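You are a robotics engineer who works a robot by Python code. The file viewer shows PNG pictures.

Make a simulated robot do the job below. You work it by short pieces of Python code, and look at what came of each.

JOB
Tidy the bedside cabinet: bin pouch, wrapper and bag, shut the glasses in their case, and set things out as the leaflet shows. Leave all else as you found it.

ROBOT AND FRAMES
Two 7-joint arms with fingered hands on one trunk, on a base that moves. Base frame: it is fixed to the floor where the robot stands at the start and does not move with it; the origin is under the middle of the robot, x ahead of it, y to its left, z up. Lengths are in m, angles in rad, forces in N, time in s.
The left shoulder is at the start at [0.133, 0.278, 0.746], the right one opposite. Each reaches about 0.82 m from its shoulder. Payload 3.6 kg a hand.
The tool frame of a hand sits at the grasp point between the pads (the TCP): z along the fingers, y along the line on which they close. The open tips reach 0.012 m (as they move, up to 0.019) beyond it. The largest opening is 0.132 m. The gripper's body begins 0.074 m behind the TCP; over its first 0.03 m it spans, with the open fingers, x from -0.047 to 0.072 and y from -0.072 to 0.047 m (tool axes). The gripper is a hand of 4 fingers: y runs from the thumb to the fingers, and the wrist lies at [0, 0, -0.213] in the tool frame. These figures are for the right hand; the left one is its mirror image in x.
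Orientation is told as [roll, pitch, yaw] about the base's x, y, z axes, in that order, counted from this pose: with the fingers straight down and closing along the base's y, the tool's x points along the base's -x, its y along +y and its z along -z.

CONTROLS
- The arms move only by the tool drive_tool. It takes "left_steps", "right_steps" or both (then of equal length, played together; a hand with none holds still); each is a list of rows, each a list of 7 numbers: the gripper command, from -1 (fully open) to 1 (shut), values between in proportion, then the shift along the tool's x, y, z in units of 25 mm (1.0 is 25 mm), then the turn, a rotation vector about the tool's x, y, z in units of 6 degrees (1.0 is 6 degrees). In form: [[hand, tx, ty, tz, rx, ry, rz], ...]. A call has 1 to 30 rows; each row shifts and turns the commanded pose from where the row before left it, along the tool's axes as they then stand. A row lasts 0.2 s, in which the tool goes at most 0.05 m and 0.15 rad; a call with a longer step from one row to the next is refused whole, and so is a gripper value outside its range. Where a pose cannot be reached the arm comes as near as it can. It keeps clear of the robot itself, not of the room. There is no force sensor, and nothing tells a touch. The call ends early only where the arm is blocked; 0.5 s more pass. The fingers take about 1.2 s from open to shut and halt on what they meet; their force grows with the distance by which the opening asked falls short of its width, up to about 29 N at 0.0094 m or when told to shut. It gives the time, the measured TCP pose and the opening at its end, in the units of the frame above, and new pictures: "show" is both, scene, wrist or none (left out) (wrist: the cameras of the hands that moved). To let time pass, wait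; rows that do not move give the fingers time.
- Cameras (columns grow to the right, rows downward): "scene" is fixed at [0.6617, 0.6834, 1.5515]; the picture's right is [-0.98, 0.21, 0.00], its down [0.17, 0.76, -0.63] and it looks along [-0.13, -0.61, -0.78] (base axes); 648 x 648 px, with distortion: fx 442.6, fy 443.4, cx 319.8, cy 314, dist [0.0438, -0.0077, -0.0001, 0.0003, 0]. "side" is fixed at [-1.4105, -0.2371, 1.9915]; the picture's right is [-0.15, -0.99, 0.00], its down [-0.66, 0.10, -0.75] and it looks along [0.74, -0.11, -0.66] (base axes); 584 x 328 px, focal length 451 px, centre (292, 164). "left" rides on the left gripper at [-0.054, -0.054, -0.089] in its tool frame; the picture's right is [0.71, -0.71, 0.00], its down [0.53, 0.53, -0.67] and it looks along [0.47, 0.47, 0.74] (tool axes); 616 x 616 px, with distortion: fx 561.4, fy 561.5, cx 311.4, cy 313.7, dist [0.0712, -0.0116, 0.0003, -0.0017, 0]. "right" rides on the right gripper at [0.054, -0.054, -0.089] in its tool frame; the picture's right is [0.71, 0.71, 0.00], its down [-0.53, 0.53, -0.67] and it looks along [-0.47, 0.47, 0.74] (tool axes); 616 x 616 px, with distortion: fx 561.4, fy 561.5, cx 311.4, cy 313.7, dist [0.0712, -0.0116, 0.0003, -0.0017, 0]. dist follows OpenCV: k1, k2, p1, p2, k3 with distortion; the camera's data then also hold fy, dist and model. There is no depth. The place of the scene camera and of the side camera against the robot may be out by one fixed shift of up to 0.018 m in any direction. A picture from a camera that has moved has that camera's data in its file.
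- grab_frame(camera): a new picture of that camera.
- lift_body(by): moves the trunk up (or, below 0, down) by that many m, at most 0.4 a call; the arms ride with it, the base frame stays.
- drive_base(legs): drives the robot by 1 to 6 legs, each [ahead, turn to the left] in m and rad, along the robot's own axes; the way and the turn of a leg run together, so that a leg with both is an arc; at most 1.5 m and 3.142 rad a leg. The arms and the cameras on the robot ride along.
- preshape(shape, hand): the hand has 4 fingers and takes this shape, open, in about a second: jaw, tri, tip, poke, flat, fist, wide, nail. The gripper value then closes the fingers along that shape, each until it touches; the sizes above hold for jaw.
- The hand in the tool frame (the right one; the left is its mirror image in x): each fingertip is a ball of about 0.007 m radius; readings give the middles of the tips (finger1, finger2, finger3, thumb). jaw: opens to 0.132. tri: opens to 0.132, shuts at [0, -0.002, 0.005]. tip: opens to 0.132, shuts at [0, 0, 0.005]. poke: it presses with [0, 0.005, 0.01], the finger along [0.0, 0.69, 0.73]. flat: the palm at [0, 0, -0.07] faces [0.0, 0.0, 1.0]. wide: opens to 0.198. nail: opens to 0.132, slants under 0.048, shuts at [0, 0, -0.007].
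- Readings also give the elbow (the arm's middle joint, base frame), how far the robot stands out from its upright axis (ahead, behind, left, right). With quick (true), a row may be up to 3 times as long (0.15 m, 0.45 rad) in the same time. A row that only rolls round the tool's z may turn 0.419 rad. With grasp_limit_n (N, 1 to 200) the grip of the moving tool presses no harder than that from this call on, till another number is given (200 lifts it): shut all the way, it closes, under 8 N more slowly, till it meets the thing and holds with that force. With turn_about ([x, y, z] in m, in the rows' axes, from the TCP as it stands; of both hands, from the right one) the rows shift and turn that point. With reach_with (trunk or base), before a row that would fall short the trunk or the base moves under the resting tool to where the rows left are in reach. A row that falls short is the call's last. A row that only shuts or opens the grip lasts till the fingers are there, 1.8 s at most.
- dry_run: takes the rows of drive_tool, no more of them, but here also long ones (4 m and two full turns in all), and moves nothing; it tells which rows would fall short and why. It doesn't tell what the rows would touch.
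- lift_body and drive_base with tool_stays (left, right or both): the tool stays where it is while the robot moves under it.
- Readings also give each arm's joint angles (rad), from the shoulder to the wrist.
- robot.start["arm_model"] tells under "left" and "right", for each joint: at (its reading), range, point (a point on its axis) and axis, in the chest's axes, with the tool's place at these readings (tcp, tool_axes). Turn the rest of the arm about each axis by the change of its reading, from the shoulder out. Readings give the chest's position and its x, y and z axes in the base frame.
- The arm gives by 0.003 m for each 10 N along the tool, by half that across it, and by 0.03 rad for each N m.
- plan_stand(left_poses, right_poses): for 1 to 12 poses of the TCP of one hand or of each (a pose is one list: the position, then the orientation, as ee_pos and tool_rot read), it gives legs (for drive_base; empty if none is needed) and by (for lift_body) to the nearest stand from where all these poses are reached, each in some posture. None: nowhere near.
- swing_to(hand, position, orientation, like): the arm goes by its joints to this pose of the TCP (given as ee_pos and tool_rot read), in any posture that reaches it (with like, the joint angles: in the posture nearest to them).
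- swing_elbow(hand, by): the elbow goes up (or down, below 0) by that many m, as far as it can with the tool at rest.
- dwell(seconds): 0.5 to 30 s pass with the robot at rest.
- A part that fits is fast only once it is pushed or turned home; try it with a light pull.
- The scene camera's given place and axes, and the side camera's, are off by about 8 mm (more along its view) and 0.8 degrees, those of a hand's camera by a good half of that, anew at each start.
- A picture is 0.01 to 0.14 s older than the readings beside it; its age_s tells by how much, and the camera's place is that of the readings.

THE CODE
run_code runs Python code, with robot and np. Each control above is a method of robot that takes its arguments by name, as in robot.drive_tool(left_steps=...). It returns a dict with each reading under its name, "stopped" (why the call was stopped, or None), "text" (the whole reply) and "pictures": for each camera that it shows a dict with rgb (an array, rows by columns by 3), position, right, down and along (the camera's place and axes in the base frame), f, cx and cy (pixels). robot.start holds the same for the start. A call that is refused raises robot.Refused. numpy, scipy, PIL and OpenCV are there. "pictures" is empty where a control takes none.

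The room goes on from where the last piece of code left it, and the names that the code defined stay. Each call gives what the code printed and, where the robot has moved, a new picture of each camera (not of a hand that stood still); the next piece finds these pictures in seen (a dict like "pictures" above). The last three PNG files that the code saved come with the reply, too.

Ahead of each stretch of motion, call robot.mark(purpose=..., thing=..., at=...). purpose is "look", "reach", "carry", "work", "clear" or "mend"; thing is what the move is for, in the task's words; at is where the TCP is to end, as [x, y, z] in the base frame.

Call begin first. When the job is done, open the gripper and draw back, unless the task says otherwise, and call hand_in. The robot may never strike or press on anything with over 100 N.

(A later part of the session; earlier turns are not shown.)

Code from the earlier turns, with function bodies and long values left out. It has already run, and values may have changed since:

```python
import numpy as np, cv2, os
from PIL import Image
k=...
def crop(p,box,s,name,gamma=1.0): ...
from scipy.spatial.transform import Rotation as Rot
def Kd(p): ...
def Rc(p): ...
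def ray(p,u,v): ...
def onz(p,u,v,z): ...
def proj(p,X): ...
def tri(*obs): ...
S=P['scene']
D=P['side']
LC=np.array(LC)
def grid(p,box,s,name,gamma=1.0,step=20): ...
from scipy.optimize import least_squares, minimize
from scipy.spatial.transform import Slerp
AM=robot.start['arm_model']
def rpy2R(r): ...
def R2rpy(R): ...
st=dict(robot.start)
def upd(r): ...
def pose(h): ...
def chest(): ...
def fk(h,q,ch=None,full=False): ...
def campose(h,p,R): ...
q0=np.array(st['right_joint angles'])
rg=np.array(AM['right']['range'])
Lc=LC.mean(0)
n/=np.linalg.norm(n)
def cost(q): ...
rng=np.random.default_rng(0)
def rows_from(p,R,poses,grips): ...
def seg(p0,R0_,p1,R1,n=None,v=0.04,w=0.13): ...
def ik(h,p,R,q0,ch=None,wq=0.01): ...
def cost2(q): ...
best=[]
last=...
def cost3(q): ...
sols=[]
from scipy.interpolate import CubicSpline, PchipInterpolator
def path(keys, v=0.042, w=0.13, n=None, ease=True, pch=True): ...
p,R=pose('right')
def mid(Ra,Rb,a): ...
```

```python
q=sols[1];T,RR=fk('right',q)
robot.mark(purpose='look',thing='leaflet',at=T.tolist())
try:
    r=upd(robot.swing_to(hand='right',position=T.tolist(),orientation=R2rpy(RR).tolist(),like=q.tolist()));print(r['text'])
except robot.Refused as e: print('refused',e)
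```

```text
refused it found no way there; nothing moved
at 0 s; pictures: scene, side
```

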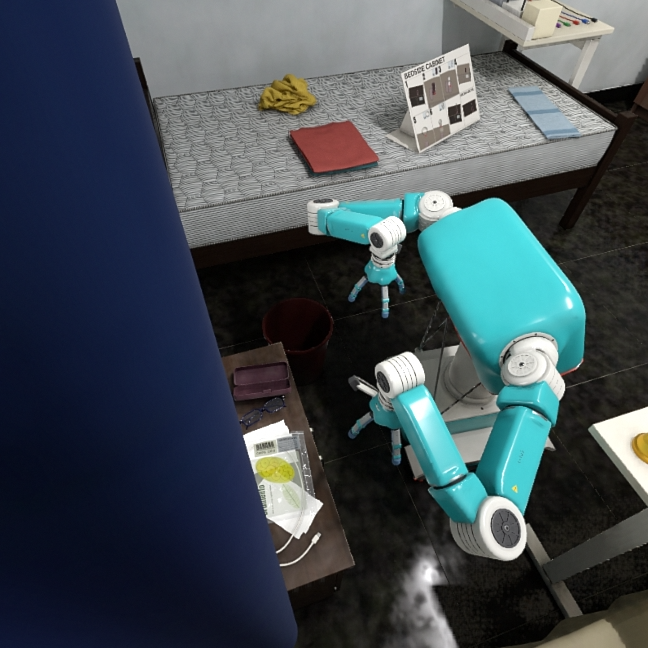

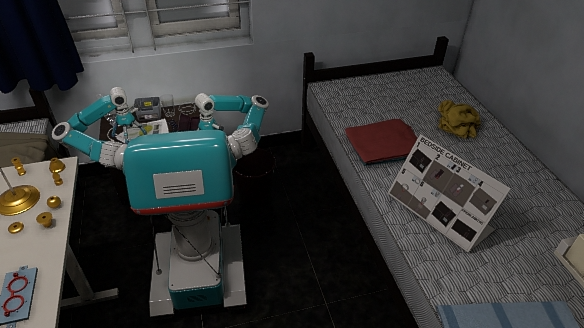

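```python
p,R=pose('right')
cands=[]
for si,q in enumerate(sols):
  for low in (0,0.08,0.15):
    keys=[(p,R)]
    for a in np.linspace(0,1,11)[1:]:
        T,RR=fk('right',q0+(q-q0)*a);T=T+np.array([0,-0.3*low,-low])*np.sin(np.pi*a);keys.append((T,RR))
    ps=path(keys,v=0.048,w=0.145,pch=False,ease=False)
    if len(ps)>30: ps=path(keys,v=0.048,w=0.145,pch=False,ease=False,n=30)
    rows=rows_from(p,R,ps,[-1]*len(ps))
    print(si,low,len(ps),np.linalg.norm(np.array(rows)[:,1:4],axis=1).max().round(2),robot.dry_run(right_steps=rows)['text'].split('\n')[0]);cands.append(rows)
```

```text
0 0 30 2.14 every row is in reach
0 0.08 30 2.05 every row is in reach
0 0.15 30 2.05 every row is in reach
1 0 30 2.08 every row is in reach
1 0.08 30 2.04 right hand would fall short: row 8, 9, 10, 11, 12, 13, 14, 15 (row 8: joint 4, 6 at its end (1 is at the shoulder); short by 0.028 m and 0.105 rad; another posture of the arm reaches the last pose; with reach_with the robot looks for a place from which the rows are in reach)
1 0.15 30 2.04 right hand would fall short: row 4, 5, 6, 7, 8, 9, 10, 11, 12, 13, 14, 15, 16, 17, 18, 19, 20, 21, 22, 23, 24, 25, 26, 27, 28, 29, 30 (row 4: joint 4, 6 at its end (1 is at the shoulder); short by 0.01 m and 0.052 rad; another posture of the arm reaches the last pose; with reach_with the robot looks for a place from which the rows are in reach)
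2 0 30 2.11 every row is in reach
2 0.08 30 2.06 right hand would fall short: row 6, 7, 8, 9, 10, 11, 12, 13, 14, 15, 16, 17, 18, 19, 20, 21, 22, 23, 24, 25, 26, 27, 28, 29, 30 (row 6: joint 4, 6 at its end (1 is at the shoulder); short by 0.025 m and 0.122 rad; another posture of the arm reaches the last pose; with reach_with the robot looks for a place from which the rows are in reach)
2 0.15 30 2.06 right hand would fall short: row 4, 5, 6, 7, 8, 9, 10, 11, 12, 13, 14, 15, 16, 17, 18, 19, 20, 21, 22, 23, 24, 25, 26, 27, 28, 29, 30 (row 4: joint 4, 6 at its end (1 is at the shoulder); short by 0.024 m and 0.157 rad; another posture of the arm reaches the last pose; with reach_with the robot looks for a place from which the rows are in reach)
at 0 s; pictures: scene, side
```

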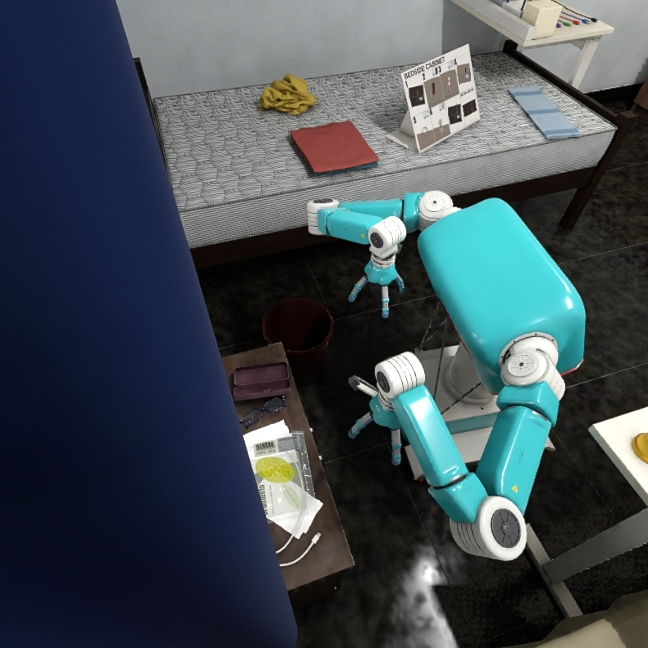

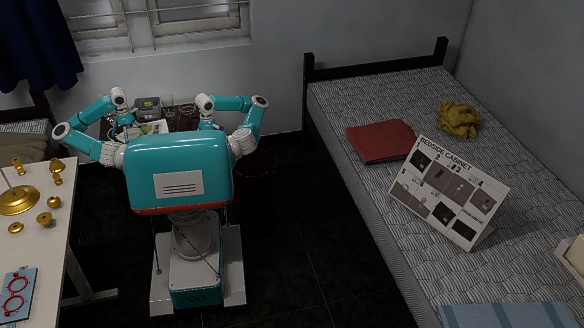

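```python
q=sols[0];low=0.15
keys=[(p,R)]
for a in np.linspace(0,1,11)[1:]:
    T,RR=fk('right',q0+(q-q0)*a);T=T+np.array([0,-0.3*low,-low])*np.sin(np.pi*a);keys.append((T,RR))
lookpath=path(keys,v=0.047,w=0.14,pch=False,ease=True);print(len(lookpath))
cab=np.array([[0.615,-0.11,.44],[0.55,0.51,.44],[0.86,0.54,.44],[0.925,-0.08,.44]])
for i,(T,RR) in enumerate(lookpath[:16]):
    print(i,T,proj(campose('right',T,RR),cab).round().tolist())
```

```text
36
0 [ 0.3473 -0.1201  0.6232] [[70.0, 333.0], [616.0, 565.0], [420.0, 633.0], [-44.0, 507.0]]
1 [ 0.3711 -0.127   0.6247] [[142.0, 298.0], [710.0, 508.0], [497.0, 576.0], [52.0, 465.0]]
2 [ 0.3942 -0.1356  0.6286] [[206.0, 258.0], [819.0, 446.0], [575.0, 520.0], [133.0, 424.0]]
3 [ 0.4162 -0.1457  0.6348] [[264.0, 210.0], [953.0, 372.0], [659.0, 461.0], [203.0, 381.0]]
4 [ 0.437  -0.1575  0.6435] [[316.0, 150.0], [1115.0, 270.0], [745.0, 389.0], [261.0, 333.0]]
5 [ 0.4561 -0.1708  0.6545] [[366.0, 76.0], [1335.0, 131.0], [847.0, 306.0], [315.0, 280.0]]
6 [ 0.4731 -0.1858  0.6678] [[417.0, -18.0], [1589.0, -55.0], [977.0, 202.0], [366.0, 220.0]]
7 [ 0.4879 -0.2024  0.6836] [[466.0, -147.0], [1068.0, 10.0], [1138.0, 59.0], [413.0, 149.0]]
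8 [ 0.5001 -0.2207  0.7015] [[518.0, -330.0], [-20856.0, 11097.0], [1346.0, -144.0], [456.0, 63.0]]
9 [ 0.5094 -0.2404  0.7214] [[577.0, -605.0], [-9780427.0, 6095642.0], [1504.0, -371.0], [501.0, -46.0]]
10 [ 0.5158 -0.2615  0.743 ] [[625.0, -975.0], [3501046.0, -2606903.0], [-655.0, 988.0], [549.0, -192.0]]
11 [ 0.5189 -0.2838  0.766 ] [[352.0, 34.0], [14116.0, -11999.0], [-101971.0, 88368.0], [591.0, -395.0]]
12 [ 0.5187 -0.3073  0.79  ] [[-10573.0, 92032.0], [-361.0, 1018.0], [-47991081871.0, 49757428925.0], [634.0, -687.0]]
13 [ 0.5151 -0.3318  0.8147] [[-975278356.0, 22057637131.0], [-522.0, 1370.0], [198284.0, -246439.0], [642.0, -1020.0]]
14 [ 0.5081 -0.3572  0.8399] [[-18375.0, -455083.0], [-260.0, 1206.0], [2288.0, -2727.0], [242.0, 643.0]]
15 [ 0.4975 -0.3833  0.865 ] [[-767.0, -7419.0], [-55.0, 1054.0], [-312.0, 1506.0], [-7456.0, 89606.0]]
at 0 s; pictures: none, as the robot has not moved
```

```python
LOG=[]
cmd={h:pose(h) for h in('left','right')}
grip={'left':-1.0,'right':-1.0}
def go(h,ps,g=None,show='both',verbose=True,fromcmd=False,**kw):
    p,R=cmd[h] if fromcmd else pose(h)
    if g is None: g=grip[h]
    gs=[g]*len(ps) if np.isscalar(g) else list(g)
    r=upd(robot.drive_tool(**{h+'_steps':rows_from(p,R,ps,gs)},show=show,**kw))
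    grip[h]=gs[-1];cmd[h]=ps[-1]
    p2,R2=pose(h)
    if verbose: print(h,'t',r['time_s'],'stopped',r['stopped'],'pos',p2,'err',(p2-ps[-1][0]).round(4),'rot err',Rot.from_matrix(R2@ps[-1][1].T).as_rotvec().round(3),'w',r[h+'_grip_width'],'q',r[h+'_joint angles'])
    LOG.append(r)
    return r
def dry(h,ps):
    p,R=pose(h);t=robot.dry_run(**{h+'_steps':rows_from(p,R,ps,[grip[h]]*len(ps))})['text'].split('\n')[0];return t
robot.mark(purpose='look',thing='leaflet',at=lookpath[-1][0].tolist())
r=go('right',lookpath[:6],show='wrist');V1=r['pictures']['right']
if not r['stopped']:
    print(dry('right',lookpath[6:]))
    r=go('right',lookpath[6:]);V2=r['pictures']['right'];print(r['text'])
Image.fromarray(V1['rgb']).save('a.png')
```

```text
right t 2.4 stopped None pos [ 0.4563 -0.1701  0.6554] err [0.0002 0.0007 0.0009] rot err [-0.005  0.005  0.002] w 0.1319 q [1.864, 1.19, -0.899, 2.464, 1.436, -1.71, 0.691]
every row is in reach
right t 9.7 stopped None pos [-0.1187 -0.7591  0.945 ] err [-0.0048  0.0005 -0.0058] rot err [ 0.002 -0.005 -0.001] w 0.132 q [1.103, 1.878, 1.936, 1.724, -0.51, -1.796, 1.04]
time_s: 9.7
left_ee_pos: [0.4301, 0.2708, 0.6279]
left_tool_rot: [-0.002, 0.003, -0.001]
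left_grip_width: 0.1316
left_shape: jaw
left_fingertips: [[-0.0729, 0.0004, 0.0047], [0.0, 0.0729, 0.0046], [0.0729, 0.0004, 0.005], [0.0009, -0.0732, 0.0053]]
left_joint angles: [1.375, 1.239, -0.436, 2.25, -1.388, 1.997, -0.26]
left_elbow: [0.3336, 0.5162, 0.7215]
right_ee_pos: [-0.1187, -0.7591, 0.945]
right_tool_rot: [-1.223, 0.959, 0.234]
right_grip_width: 0.132
right_shape: jaw
right_fingertips: [[0.0718, 0.0001, 0.0054], [-0.0003, 0.0723, 0.0055], [-0.0722, 0.0001, 0.005], [-0.0002, -0.0733, 0.0044]]
right_joint angles: [1.103, 1.878, 1.936, 1.724, -0.51, -1.796, 1.04]
right_elbow: [0.141, -0.574, 0.8419]
right joints allow a turn about the tool's z of: [1.92, -4.014]
trunk travel left (down, up): [-0.025, 0.651]
robot x, y, heading: [-0.0012, -0.0009, -0.0]
stands out: [0.511, 0.25, 0.588, 0.783]
chest position: [0.0897, 0.0001, 0.7492]
chest axes: [[0.9031, 0.0, -0.4295], [-0.0001, 1.0, -0.0001], [0.4295, 0.0001, 0.9031]]
at 10 s; pictures: scene, right, side, a.png
```

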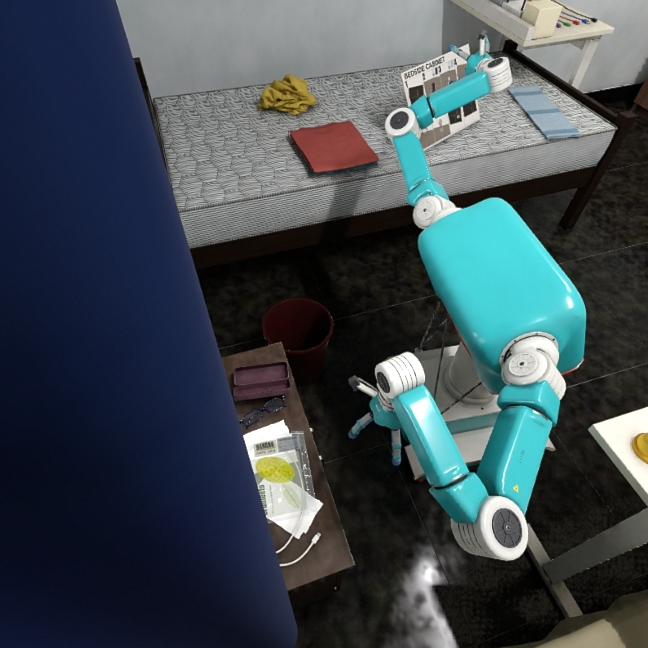

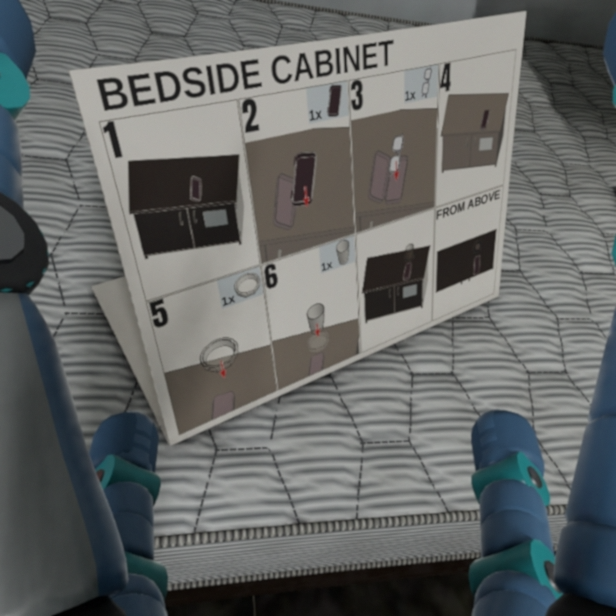

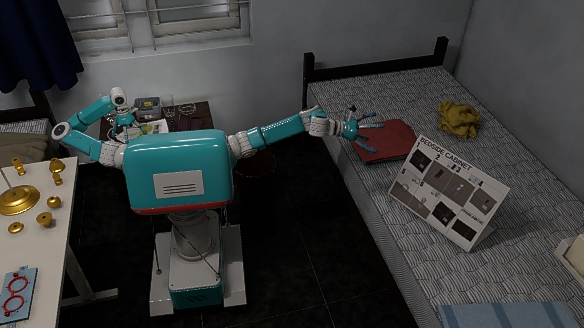

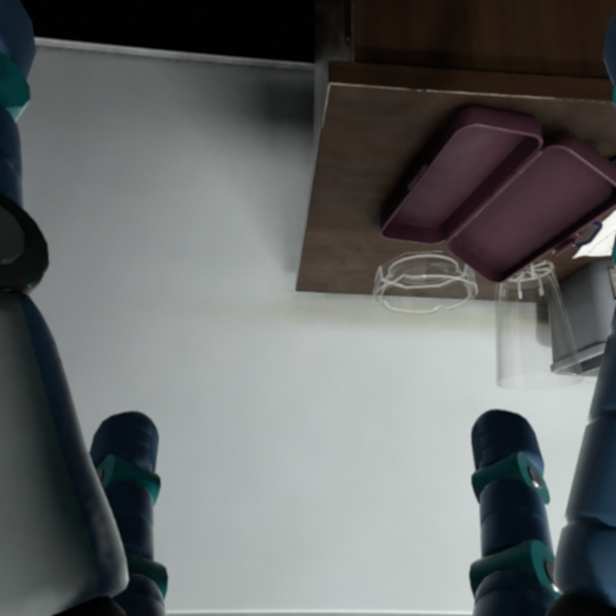

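```python
def avgf(cam,n=6):
    L=[robot.grab_frame(camera=cam)['pictures'][cam] for i in range(n)]
    p=dict(L[-1]);p['f32']=np.mean([l['rgb'].astype(np.float32) for l in L],0);p['rgb']=p['f32'].round().astype(np.uint8);return p
V2=avgf('right',10)
S2=avgf('scene',5);D2=avgf('side',6)
K,d=Kd(V2)
cr=np.array([[70.5,71],[526.5,11],[499,296],[171,444]],float)
un=cv2.undistortPoints(cr[None],K,d)[0]
W,Hh=2100,1500
Hm=cv2.getPerspectiveTransform(np.float32([[0,0],[W,0],[W,Hh],[0,Hh]]),np.float32(un))
gx,gy=np.meshgrid(np.arange(W),np.arange(Hh));g=np.stack([gx,gy,np.ones_like(gx)],-1).reshape(-1,3)@Hm.T
g=g/g[:,2:];x,y=g[:,0],g[:,1];r2=x*x+y*y;k=1+d[0]*r2+d[1]*r2*r2
mx=(K[0,0]*(x*k+2*d[2]*x*y+d[3]*(r2+2*x*x))+K[0,2]).reshape(Hh,W).astype(np.float32);my=(K[1,1]*(y*k+d[2]*(r2+2*y*y)+2*d[3]*x*y)+K[1,2]).reshape(Hh,W).astype(np.float32)
LF=cv2.remap(V2['f32'],mx,my,cv2.INTER_LANCZOS4)
LF=(np.clip(LF/170,0,1)**0.6*255).astype(np.uint8)
Image.fromarray(LF[130:820,:1070]).resize((1391,897),Image.LANCZOS).save('a.png')
Image.fromarray(LF[130:820,1030:]).resize((1391,897),Image.LANCZOS).save('b.png')
Image.fromarray(LF[790:,:]).save('c.png')
```

```text
Traceback (most recent call last):
  File "code13", line 11, in <module>
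    Hm=cv2.getPerspectiveTransform(np.float32([[0,0],[W,0],[W,Hh],[0,Hh]]),np.float32(un))
cv2.error: OpenCV(4.12.0) /io/opencv/modules/imgproc/src/imgwarp.cpp:3565: error: (-215:Assertion failed) src.checkVector(2, CV_32F) == 4 && dst.checkVector(2, CV_32F) == 4 in function 'getPerspectiveTransform'
at 10 s; pictures: none, as the robot has not moved
```

```python
un=cv2.undistortPoints(cr.reshape(-1,1,2),K,d).reshape(-1,2)
W,Hh=2100,1500
Hm=cv2.getPerspectiveTransform(np.float32([[0,0],[W,0],[W,Hh],[0,Hh]]),np.float32(un))
gx,gy=np.meshgrid(np.arange(W),np.arange(Hh));g=np.stack([gx,gy,np.ones_like(gx)],-1).reshape(-1,3)@Hm.T
g=g/g[:,2:];x,y=g[:,0],g[:,1];r2=x*x+y*y;k=1+d[0]*r2+d[1]*r2*r2
mx=(K[0,0]*(x*k+2*d[2]*x*y+d[3]*(r2+2*x*x))+K[0,2]).reshape(Hh,W).astype(np.float32);my=(K[1,1]*(y*k+d[2]*(r2+2*y*y)+2*d[3]*x*y)+K[1,2]).reshape(Hh,W).astype(np.float32)
LF=cv2.remap(V2['f32'],mx,my,cv2.INTER_LANCZOS4)
LF=(np.clip(LF/170,0,1)**0.6*255).astype(np.uint8)
Image.fromarray(LF[130:820,:1070]).resize((1391,897),Image.LANCZOS).save('a.png')
Image.fromarray(LF[130:820,1030:]).resize((1391,897),Image.LANCZOS).save('b.png')
Image.fromarray(LF[790:,:]).save('c.png')
```

```text
at 10 s; pictures: a.png, b.png
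```

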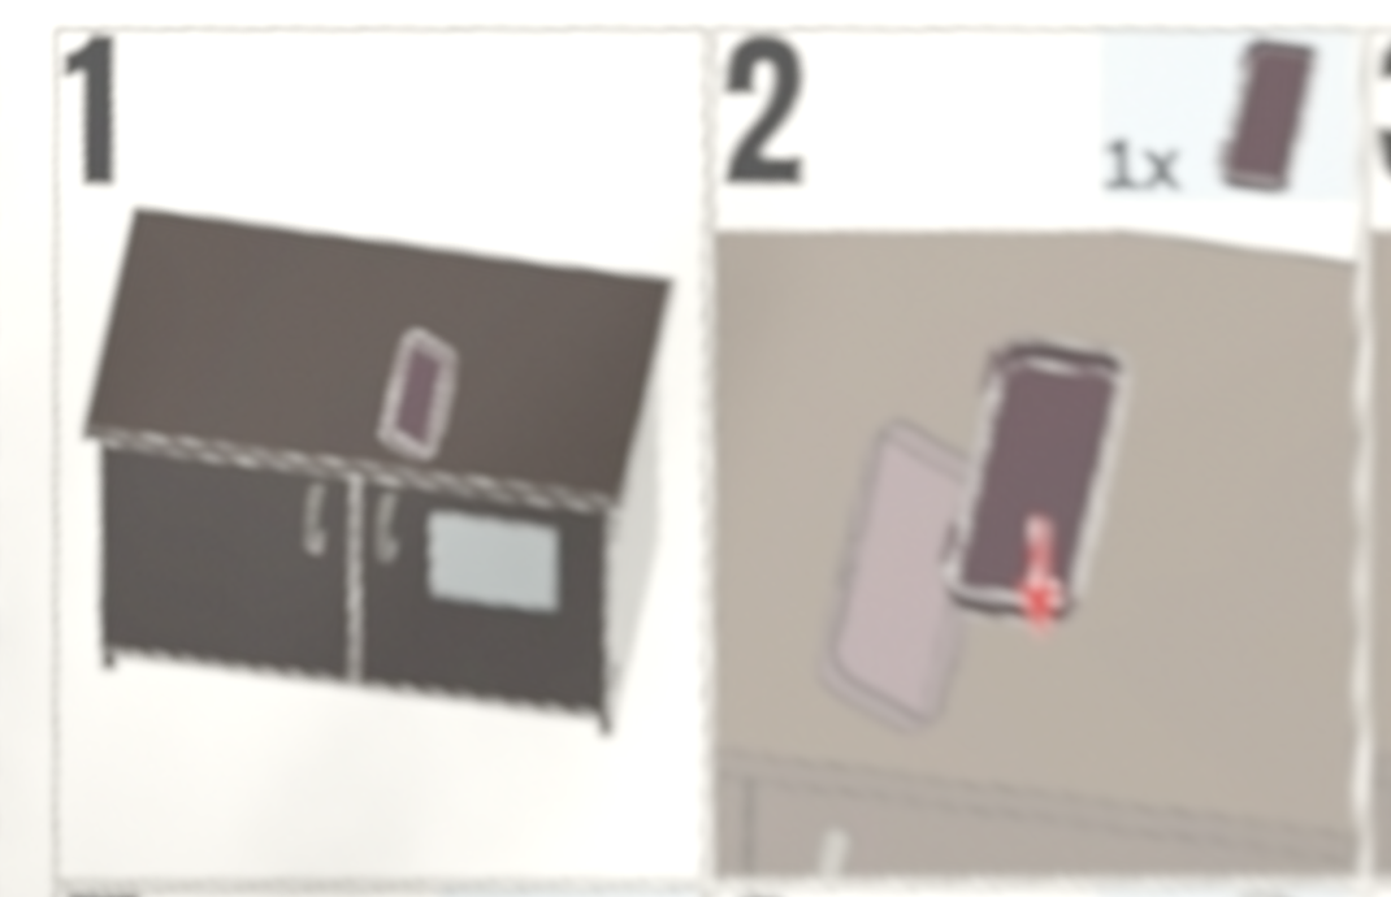

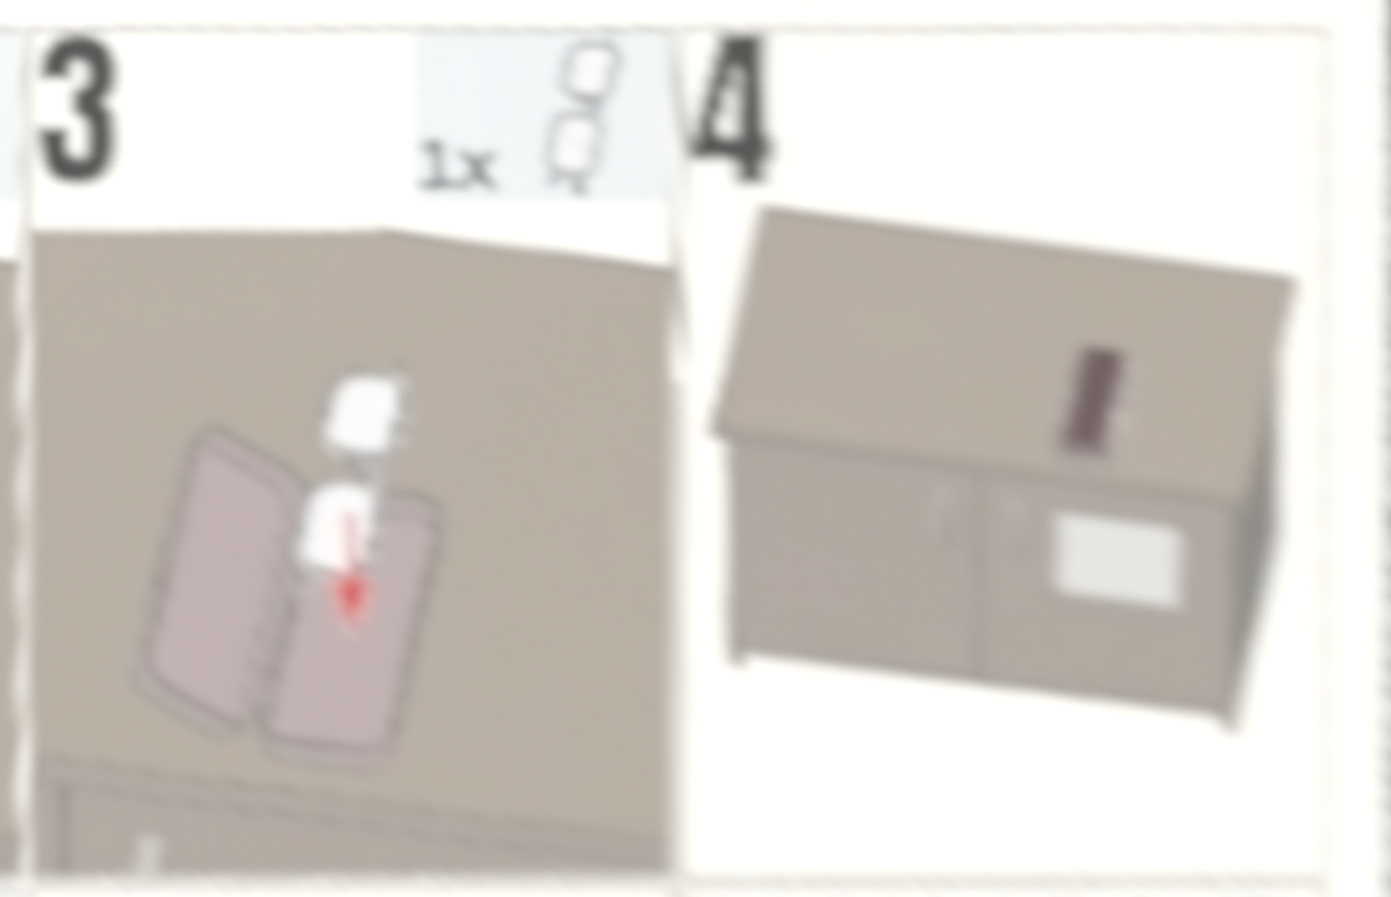

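```python
Image.fromarray(LF[790:,:1070]).resize((1391,923),Image.LANCZOS).save('d.png')
Image.fromarray(LF[790:,1030:]).resize((1391,923),Image.LANCZOS).save('e.png')
crop(D2,(90,80,230,150),9,'f.png',0.55)
```

```text
at 10 s; pictures: d.png, e.png, f.png
```

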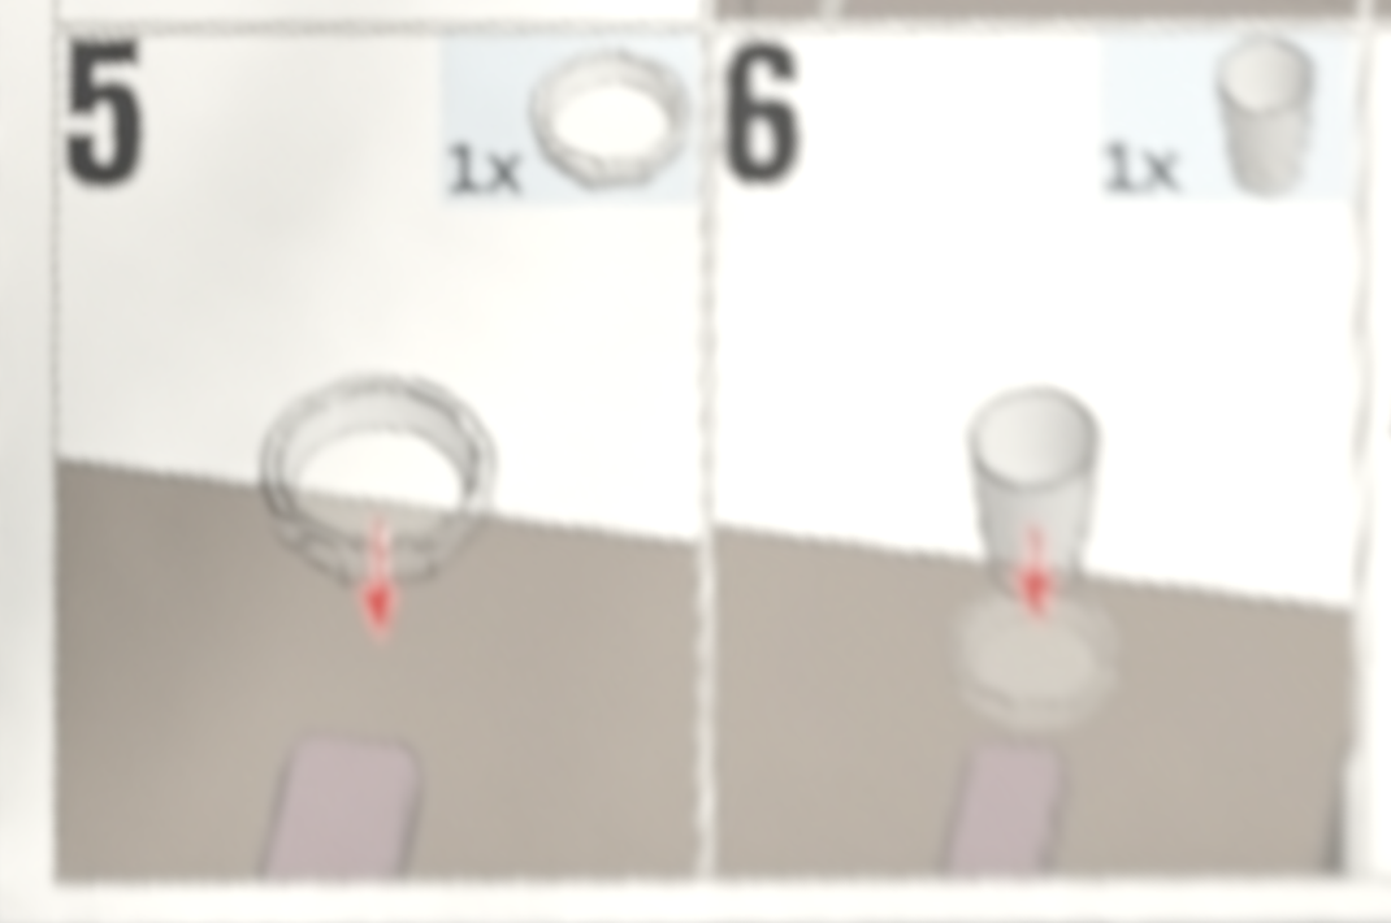

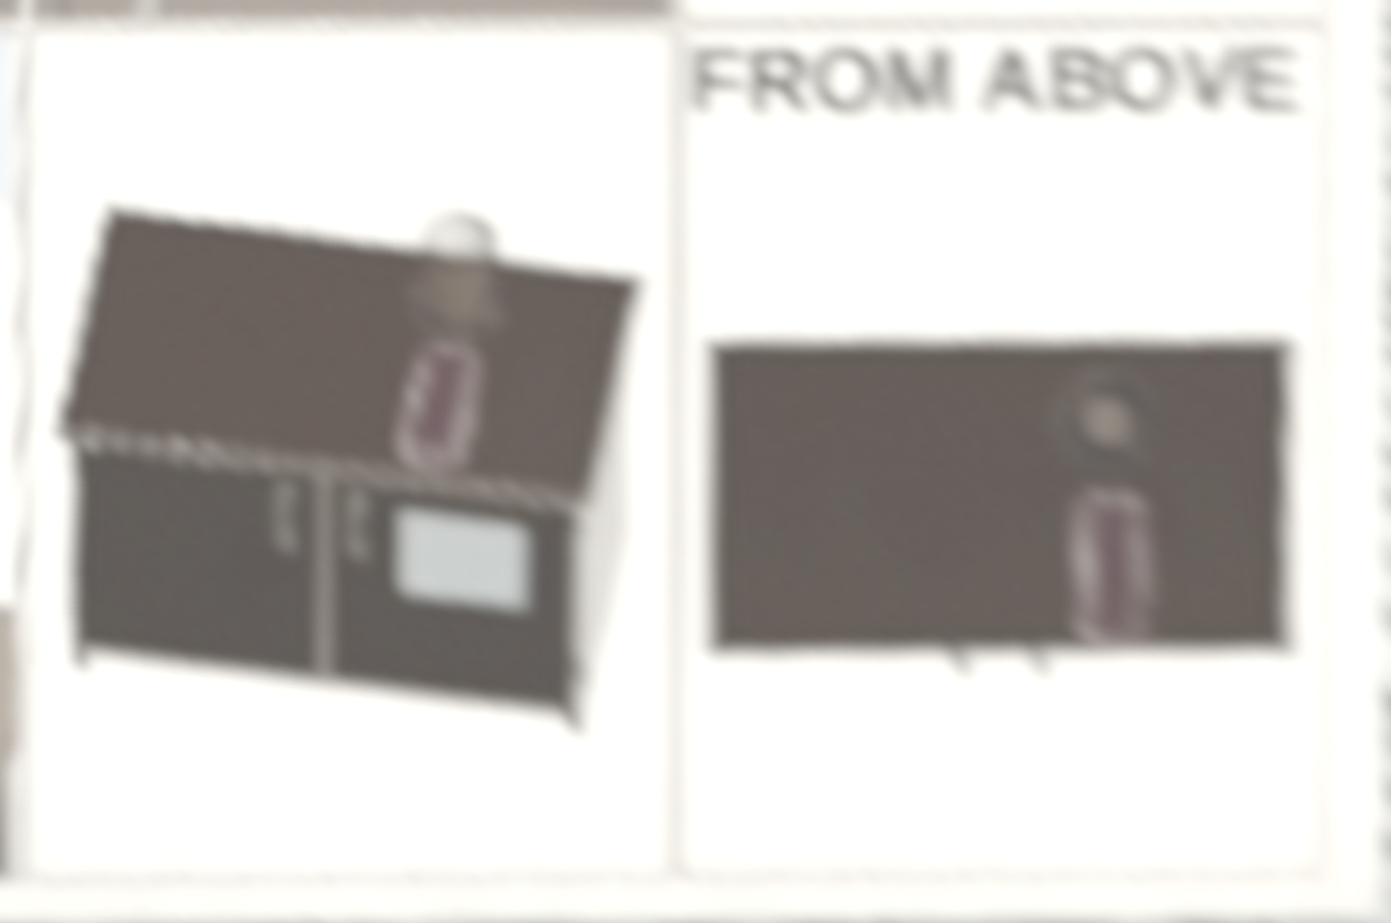

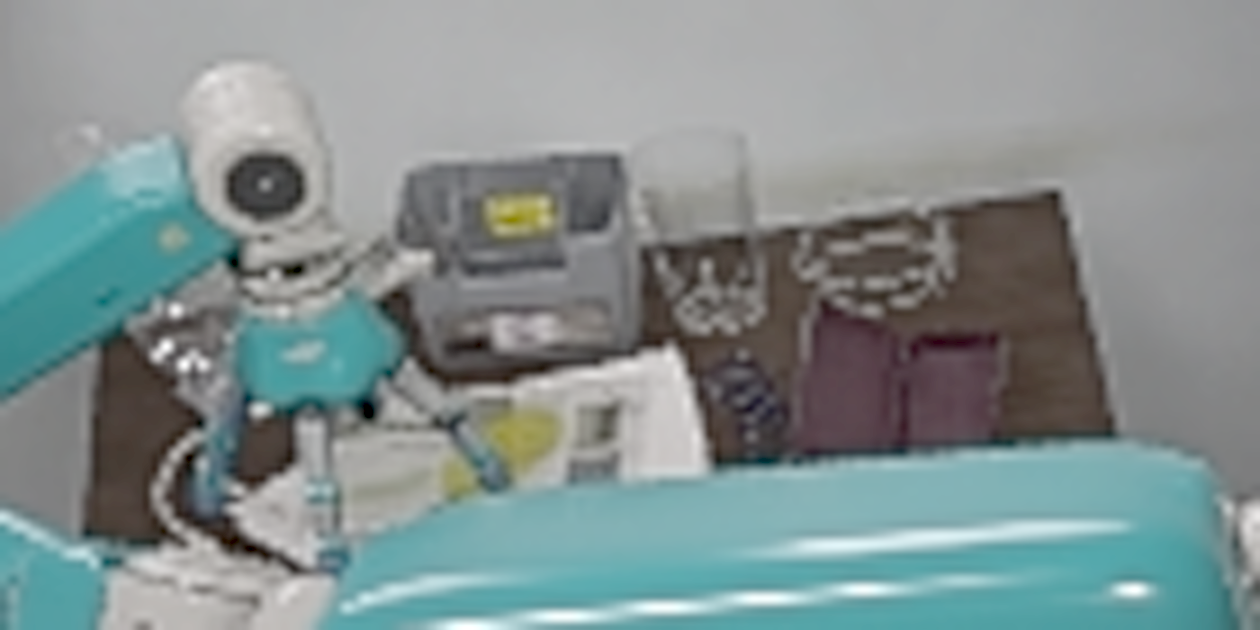

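```python
grid(V1,(280,50,616,400),4,'a.png',0.7)
for z in (0.43,0.44,0.45):
    print(z,'FR',onz(V1,328.5,82,z),'RR',onz(V1,296,290,z),'front',onz(V1,610,100,z),'rear',onz(V1,490,299,z))
print(tri((V1,328.5,82),(S,280.5,341.7)))
print(tri((V1,296,290),(D2,90+1060/9-.5,80+190/9-.5)))
for nm,u,v in [('RR',1060,190),('FL?',85,535),('Lrear',105,345),('dish',875,280),('tumb',720,315),('box l',440,375),('box r',640,340),('foil',180,360)]:
    print(nm,onz(D2,90+u/9-.5,80+v/9-.5,0.44))
print('bin',[onz(S,u,v,0.27) for u,v in [(263,327),(333,322),(298,299),(295,351)]])
print('bin side',[onz(D,90+u/6,70+v/6,0.27) for u,v in [(862,595),(1115,545),(965,640),(1010,470)]])
print('base',onz(S,418,478,0.1),onz(S,415,352,0.1),onz(S,556,448,0.1))
print('table',onz(S,589,427,0.75),onz(D,77,157,0.75),onz(S,530,540,0.03),onz(D,118,292,0.03))
print('curtain',[onz(D,80,85,z) for z in (0.8,0.9,1.0)])
```

```text
0.43 FR [ 0.6348 -0.1286  0.43  ] RR [ 0.9816 -0.0926  0.43  ] front [0.614  0.0576 0.43  ] rear [0.9524 0.1494 0.43  ]
0.44 FR [ 0.6242 -0.1308  0.44  ] RR [ 0.9582 -0.0962  0.44  ] front [0.6042 0.0485 0.44  ] rear [0.9301 0.1368 0.44  ]
0.45 FR [ 0.6136 -0.133   0.45  ] RR [ 0.9348 -0.0998  0.45  ] front [0.5943 0.0393 0.45  ] rear [0.9077 0.1243 0.45  ]
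(array([ 0.6173, -0.1244,  0.4366]), [0.00984085280382814, 0.009840852803828164])
(array([ 1.0794, -0.0698,  0.3844]), [0.008478056344779416, 0.008478056344779342])
RR [ 0.9868 -0.0685  0.44  ]
FL? [0.691  0.5293 0.44  ]
Lrear [0.8962 0.5501 0.44  ]
dish [0.8964 0.0545 0.44  ]
tumb [0.8708 0.1546 0.44  ]
box l [0.8296 0.3303 0.44  ]
box r [0.8499 0.2049 0.44  ]
foil [0.8717 0.4991 0.44  ]
bin [array([ 0.6562, -0.3117,  0.27  ]), array([ 0.4024, -0.28  ,  0.27  ]), array([ 0.5075, -0.4167,  0.27  ]), array([ 0.5613, -0.1838,  0.27  ])]
bin side [array([ 0.5197, -0.1918,  0.27  ]), array([ 0.5557, -0.438 ,  0.27  ]), array([ 0.4428, -0.2834,  0.27  ]), array([ 0.6847, -0.3481,  0.27  ])]
base [0.2474 0.2694 0.1   ] [ 0.0875 -0.1942  0.1   ] [-0.2374  0.2692  0.1   ]
table [0.0824 0.4299 0.75  ] [0.1573 0.4473 0.75  ] [-0.0432  0.4966  0.03  ] [-0.0387  0.4316  0.03  ]
curtain [array([0.6657, 0.5176, 0.8   ]), array([0.4915, 0.4543, 0.9   ]), array([0.3172, 0.3909, 1.    ])]
at 10 s; pictures: a.png
```

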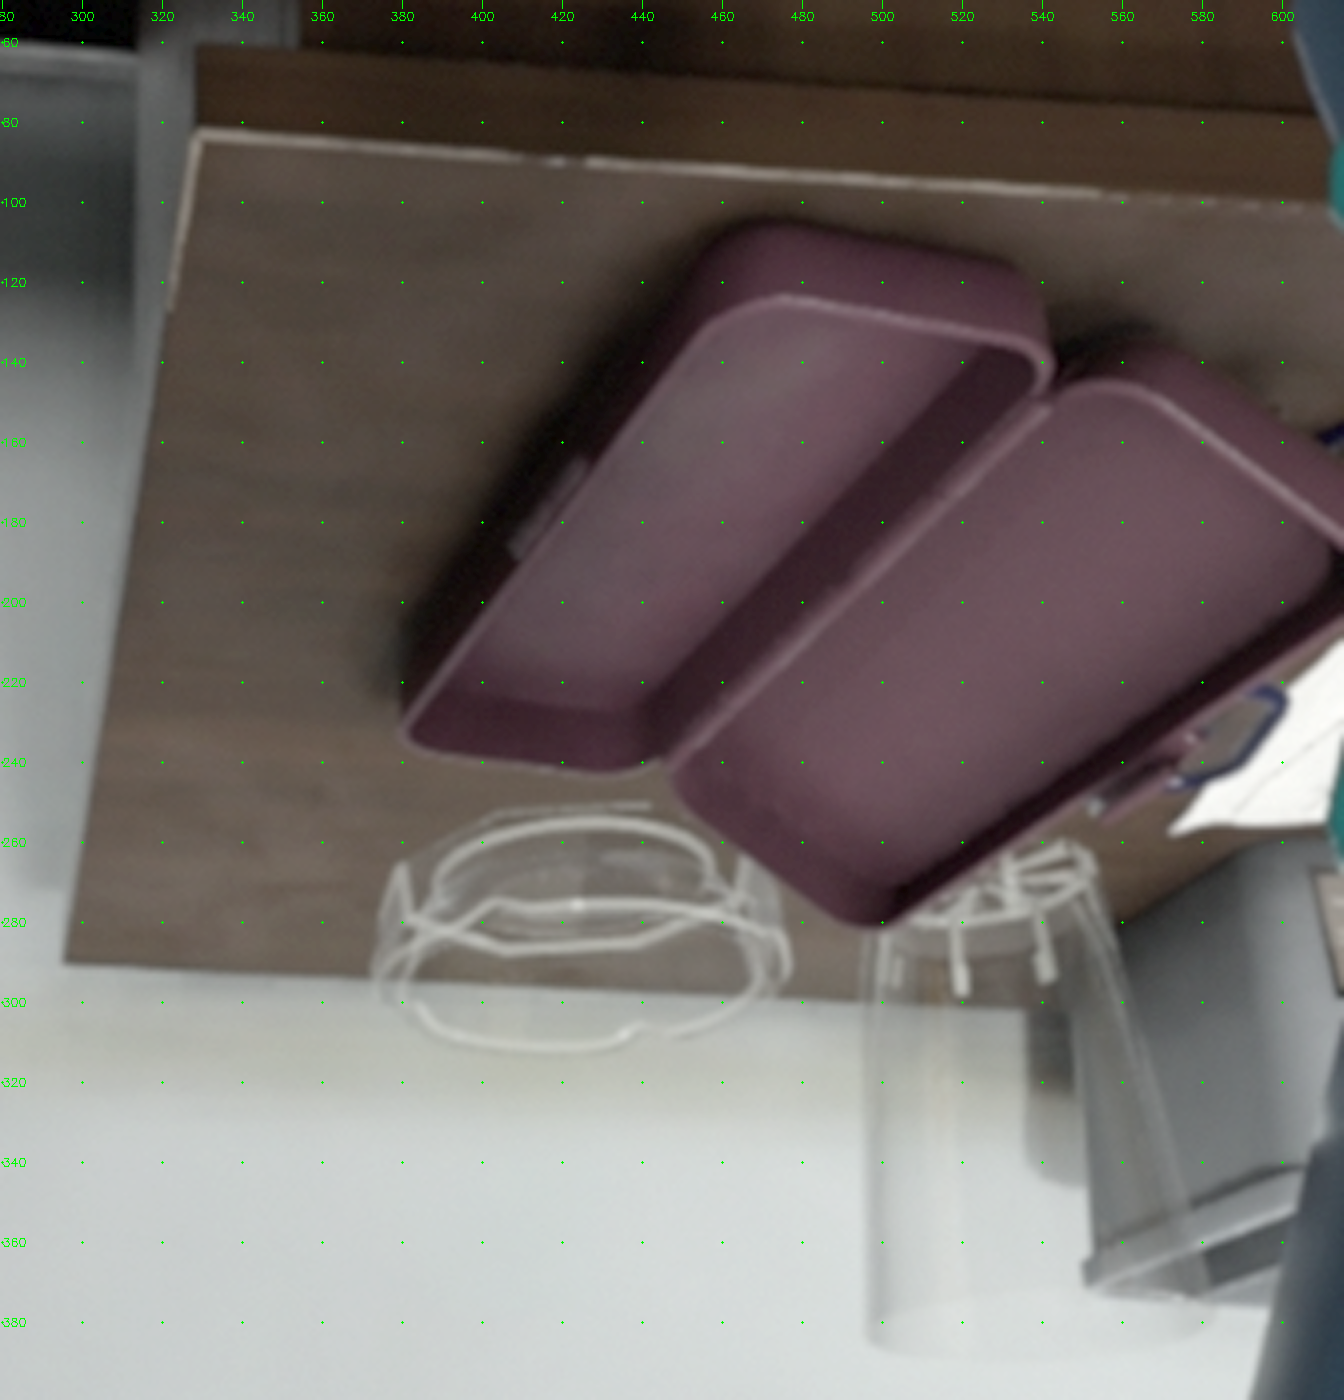

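```python
def baseT(x,y,th): return np.array([x,y,0.]),Rot.from_euler('z',th).as_matrix()
def legs_end(legs,s=None):
    x,y,th=st['robot x, y, heading'] if s is None else s
    for a,t in legs:
        if abs(t)<1e-6: x+=a*np.cos(th);y+=a*np.sin(th)
        else: x+=a/t*(np.sin(th+t)-np.sin(th));y+=-a/t*(np.cos(th+t)-np.cos(th));th+=t
    return x,y,th
legs=[[0.16,0.33],[0.115,-0.2]]
be=legs_end(legs);print(be)
bt,bR=baseT(*be);cp,cR=chest();ch2=(bt+bR@cp,bR@cR)
pts_view=np.array([[0.60,0.12,.44],[0.57,0.42,.44],[0.80,0.42,.44],[0.80,0.12,.44],[0.88,0.5,.44],[0.64,0.05,.44]])
qn,e=ik('right',np.array([0.68,0.22,0.55]),rpy2R([0,0,0.3]),q0,ch2);print(qn,e)
def cost4(q):
    T,RR,pts=fk('right',q,ch2,full=True);c=campose('right',T,RR)
    uv=proj(c,pts_view);u,v=uv[:,0],uv[:,1]
    lo=np.interp(v,[0,250,420,616],[60,60,165,180]);hi=np.interp(v,[0,250,400,616],[570,580,465,460])
    d=np.array([0.72,0.25,0.44])-c['position'];dist=np.linalg.norm(d);d/=dist
    wr=bR.T@(pts[5]-bt)
    return np.r_[0.02*np.maximum(0,lo-u),0.02*np.maximum(0,u-hi),0.02*np.maximum(0,20-v),0.02*np.maximum(0,v-590),8*(dist-0.40),10*max(0,0.86+d[2]),0.35*(q-qn),20*max(0,0.68-T[2]),20*max(0,0.34-wr[0]),20*max(0,T[1]-0.16)]
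best=[]
for i in range(10):
    s=least_squares(cost4,np.clip(qn+rng.normal(0,0.5,7)*(i>0),rg[:,0]+.16,rg[:,1]-.16),bounds=(rg[:,0]+.15,rg[:,1]-.15));best.append((s.cost,s.x))
best.sort(key=lambda a:a[0]);last=-1
for cst,q in best:
    if cst-last<0.01: continue
    last=cst
    T,RR,pts=fk('right',q,ch2,full=True);c=campose('right',T,RR);print(round(cst,2),q,T,R2rpy(RR),'z',RR[:,2],'cam',c['position'],'elbow',pts[3],'wr',pts[5],proj(c,pts_view).round().tolist())
```

```text
(np.float64(0.26769688066369124), np.float64(0.05143502934341722), 0.13)
[ 1.9299  0.1595 -1.1336  1.4497  1.4134 -1.7327 -0.0748] 0.00011991846522252822
0.05 [ 1.9463  0.5756 -0.9417  1.4237  2.1205 -1.8571  0.1636] [0.7134 0.0988 0.6826] [ 0.016   0.5805 -0.1499] z [-0.5399  0.0978 -0.8361] cam [0.7094 0.0441 0.7863] elbow [ 0.7498 -0.1839  0.766 ] wr [0.8283 0.0781 0.8606] [[266.0, 36.0], [580.0, 228.0], [444.0, 465.0], [113.0, 336.0], [461.0, 563.0], [120.0, 19.0]]
0.08 [ 2.0435  0.4742 -0.8768  1.7525  1.9726 -1.8418  0.5299] [0.6303 0.1208 0.7039] [ 0.0085  0.2791 -0.1208] z [-0.2724  0.0417 -0.9613] cam [0.5974 0.0704 0.8045] elbow [ 0.7438 -0.1462  0.79  ] wr [0.6883 0.112  0.9085] [[249.0, 39.0], [583.0, 250.0], [399.0, 444.0], [88.0, 301.0], [405.0, 524.0], [99.0, 18.0]]
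0.47 [ 1.0869  0.1541 -0.0549  2.3633  1.289  -1.7445  2.0593] [0.6603 0.0993 0.6984] [-0.9425  0.8529 -2.5093] z [-0.1211  0.9142 -0.3867] cam [0.6547 0.0439 0.8016] elbow [ 0.6319 -0.1726  0.507 ] wr [ 0.6861 -0.0953  0.7806] [[159.0, 429.0], [234.0, 82.0], [490.0, 152.0], [465.0, 502.0], [577.0, 109.0], [189.0, 565.0]]
27.53 [ 1.6109 -0.003  -1.2364  0.961   2.4921 -1.1903 -1.4919] [0.5593 0.3263 0.5211] [1.37   0.1391 1.0279] z [-0.8533  0.4826 -0.1975] cam [0.6142 0.2261 0.4945] elbow [ 0.6728 -0.053   0.6143] wr [0.741  0.2236 0.5632] [[248.0, 712.0], [-55.0, 250.0], [586.0, 94.0], [545.0, 39.0], [145.0, 450.0], [233.0, 484.0]]
28.81 [ 1.2128  0.3271 -0.7243  1.5848  1.8116 -1.5502 -0.5489] [0.6207 0.1611 0.5091] [0.9937 0.567  0.6824] z [-0.756   0.4655 -0.4602] cam [0.6535 0.0532 0.5414] elbow [ 0.6655 -0.1937  0.5371] wr [0.7816 0.062  0.6071] [[-12.0, -47.0], [303.0, 335.0], [116.0, 683.0], [155.0, 420.0], [99.0, 781.0], [466.0, 422.0]]
66.4 [ 1.845  -0.2514 -1.5718  0.7816  0.4992 -1.5478  0.2403] [0.8298 0.2675 0.4522] [-0.1708 -0.9706  0.0384] z [ 0.8191 -0.1386 -0.5566] cam [0.7206 0.2261 0.4634] elbow [0.6309 0.0232 0.661 ] wr [0.6554 0.2971 0.5707] [[379.0, 544.0], [481.0, 439.0], [802.0, 670.0], [470.0, 521.0], [659.0, 598.0], [648.0, 794.0]]
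126.95 [ 2.173  -0.2247 -2.1768  0.749   0.449  -1.6944 -0.4709] [0.9206 0.2365 0.6588] [-1.9321 -0.4987  1.5656] z [ 0.9346 -0.1739  0.3104] cam [0.8174 0.1816 0.6492] elbow [0.6401 0.0346 0.7343] wr [0.7216 0.2735 0.5927] [[-86.0, -2.0], [254.0, 9.0], [441.0, 663.0], [53.0, 270.0], [656.0, 1302.0], [-164.0, 185.0]]
214.45 [ 2.3235 -0.0043 -2.3013  1.5921  2.015  -1.8571  1.4999] [ 0.7036 -0.0556  0.5041] [-0.4853 -1.3166 -0.8236] z [ 0.2397 -0.945  -0.2224] cam [0.6221 0.0248 0.4788] elbow [ 0.6776 -0.0047  0.7975] wr [0.6527 0.1456 0.5515] [[-5.0, 107.0], [68.0, -106.0], [-520.0, -720.0], [43.0, 126.0], [540.0, 621.0], [515.0, 323.0]]
277.4 [ 1.5146  0.5289 -1.1243  1.5162  0.8061 -1.3162  0.5321] [0.8827 0.1052 0.4223] [ 0.4    -0.1714 -0.7134] z [ 0.3736  0.1916 -0.9076] cam [0.78   0.0829 0.4743] elbow [ 0.7225 -0.2134  0.6251] wr [0.8032 0.0644 0.6155] [[73.0, 790.0], [72.0, 411.0], [769.0, 246.0], [741.0, -64.0], [1600.0, 250.0], [402.0, 760.0]]
at 10 s; pictures: none, as the robot has not moved
```

```python
Tov=np.array([0.635,0.12,0.70]);Rov=rpy2R([0.0085,0.279,-0.12])
Tpre=bR.T@(Tov-bt);Rpre=bR.T@Rov;print(Tpre,R2rpy(Rpre))
p,R=pose('right');qc=np.array(st['right_joint angles'])
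opts=[]
def tryp(keys,name):
    ps=path(keys,v=0.048,w=0.145,pch=False);rows=rows_from(p,R,ps,[-1]*len(ps))
    # merge to <=30 rows for the dry run
    pd=ps if len(ps)<=30 else path(keys,v=0.048,w=0.145,pch=False,n=30,ease=False)
    d=robot.dry_run(right_steps=rows_from(p,R,pd,[-1]*len(pd)));print(name,len(ps),d['text'].split('\n')[0]);opts.append(ps);return d
d=tryp([(p,R)]+[lookpath[i] for i in (30,25,20,15,10)]+[(Tpre,Rpre)],'rev')
d=tryp([(p,R),(np.array([0.2,-0.74,0.95]),mid(R,Rpre,0.15)),(np.array([0.48,-0.42,0.84]),mid(R,Rpre,0.55)),(Tpre,Rpre)],'direct')
d=tryp([(p,R),lookpath[25],lookpath[17],(np.array([0.48,-0.2,0.76]),mid(lookpath[17][1],Rpre,0.6)),(Tpre,Rpre)],'mix')
print(d.keys())
```

```text
[0.3731 0.0204 0.7   ] [ 0.0085  0.279  -0.25  ]
rev 35 right hand would fall short: row 26, 27, 28, 29, 30 (row 26: joint 2 at its end (1 is at the shoulder); short by 0.012 m and 0.052 rad; another posture of the arm reaches the last pose; with reach_with the robot looks for a place from which the rows are in reach)
direct 28 right hand would fall short: row 17, 18, 19, 20, 21, 22, 23, 24, 25, 26, 27, 28 (row 17: the arm would meet the robot's body; short by 0.039 m and 0.052 rad; another posture of the arm reaches the last pose; with reach_with the robot looks for a place from which the rows are in reach)
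mix 34 every row is in reach
dict_keys(['stopped', 'text', 'every row is in reach', 'right fingertips at the last pose, as now bent (base frame)', 'pictures'])
at 10 s; pictures: scene, side
```

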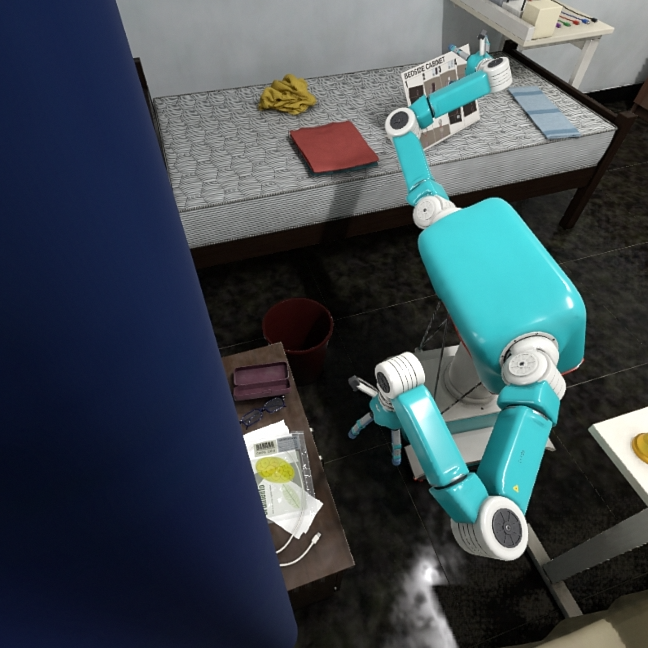

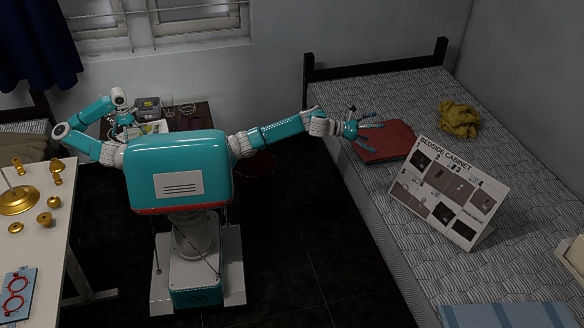

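```python
ps=opts[2]
robot.mark(purpose='reach',thing='pouch',at=Tpre.tolist())
r=go('right',ps[:28],show='wrist');V3=r['pictures']['right']
if not r['stopped']:
    r=go('right',ps[28:]);V4=r['pictures']['right'];print(r['text'])
Image.fromarray(V3['rgb']).save('a.png')
```

```text
right t 16.4 stopped None pos [ 0.4667 -0.1725  0.7537] err [ 0.0007 -0.0028  0.0062] rot err [ 0.005 -0.001  0.001] w 0.132 q [0.098, 2.461, 0.836, 2.079, 2.251, -0.981, 0.241]
right t 18.2 stopped None pos [ 0.4392 -0.1147  0.726 ] err [ 0.0661 -0.1351  0.026 ] rot err [ 0.147 -0.342 -0.374] w 0.132 q [-0.531, 2.559, 1.543, 1.976, 2.124, -1.278, 0.323]
time_s: 18.2
left_ee_pos: [0.4302, 0.2707, 0.6288]
left_tool_rot: [-0.002, 0.003, -0.001]
left_grip_width: 0.1316
left_shape: jaw
left_fingertips: [[-0.0729, 0.0004, 0.0047], [0.0, 0.0729, 0.0046], [0.0729, 0.0004, 0.005], [0.0009, -0.0732, 0.0053]]
left_joint angles: [1.384, 1.241, -0.433, 2.25, -1.381, 2.002, -0.255]
left_elbow: [0.3377, 0.5167, 0.7199]
right_ee_pos: [0.4392, -0.1147, 0.726]
right_tool_rot: [0.282, 0.026, -0.586]
right_grip_width: 0.132
right_shape: jaw
right_fingertips: [[0.0718, 0.0001, 0.0054], [-0.0003, 0.0723, 0.0055], [-0.0722, 0.0001, 0.005], [-0.0002, -0.0733, 0.0044]]
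right_joint angles: [-0.531, 2.559, 1.543, 1.976, 2.124, -1.278, 0.323]
right_elbow: [0.3118, -0.4385, 0.9204]
right hand out of reach, approached as far as the arm can: row 2 (row 2: joint 2 at its end (1 is at the shoulder); short by 0.007 m and 0.035 rad)
right joints allow a turn about the tool's z of: [2.618, -3.316]
trunk travel left (down, up): [-0.025, 0.651]
robot x, y, heading: [-0.0012, -0.0009, -0.0]
stands out: [0.512, 0.257, 0.588, 0.504]
chest position: [0.0918, -0.0013, 0.7468]
chest axes: [[0.9016, -0.0001, -0.4326], [0.0001, 1.0, 0.0], [0.4326, 0.0, 0.9016]]
at 18 s; pictures: scene, right, side, a.png
```

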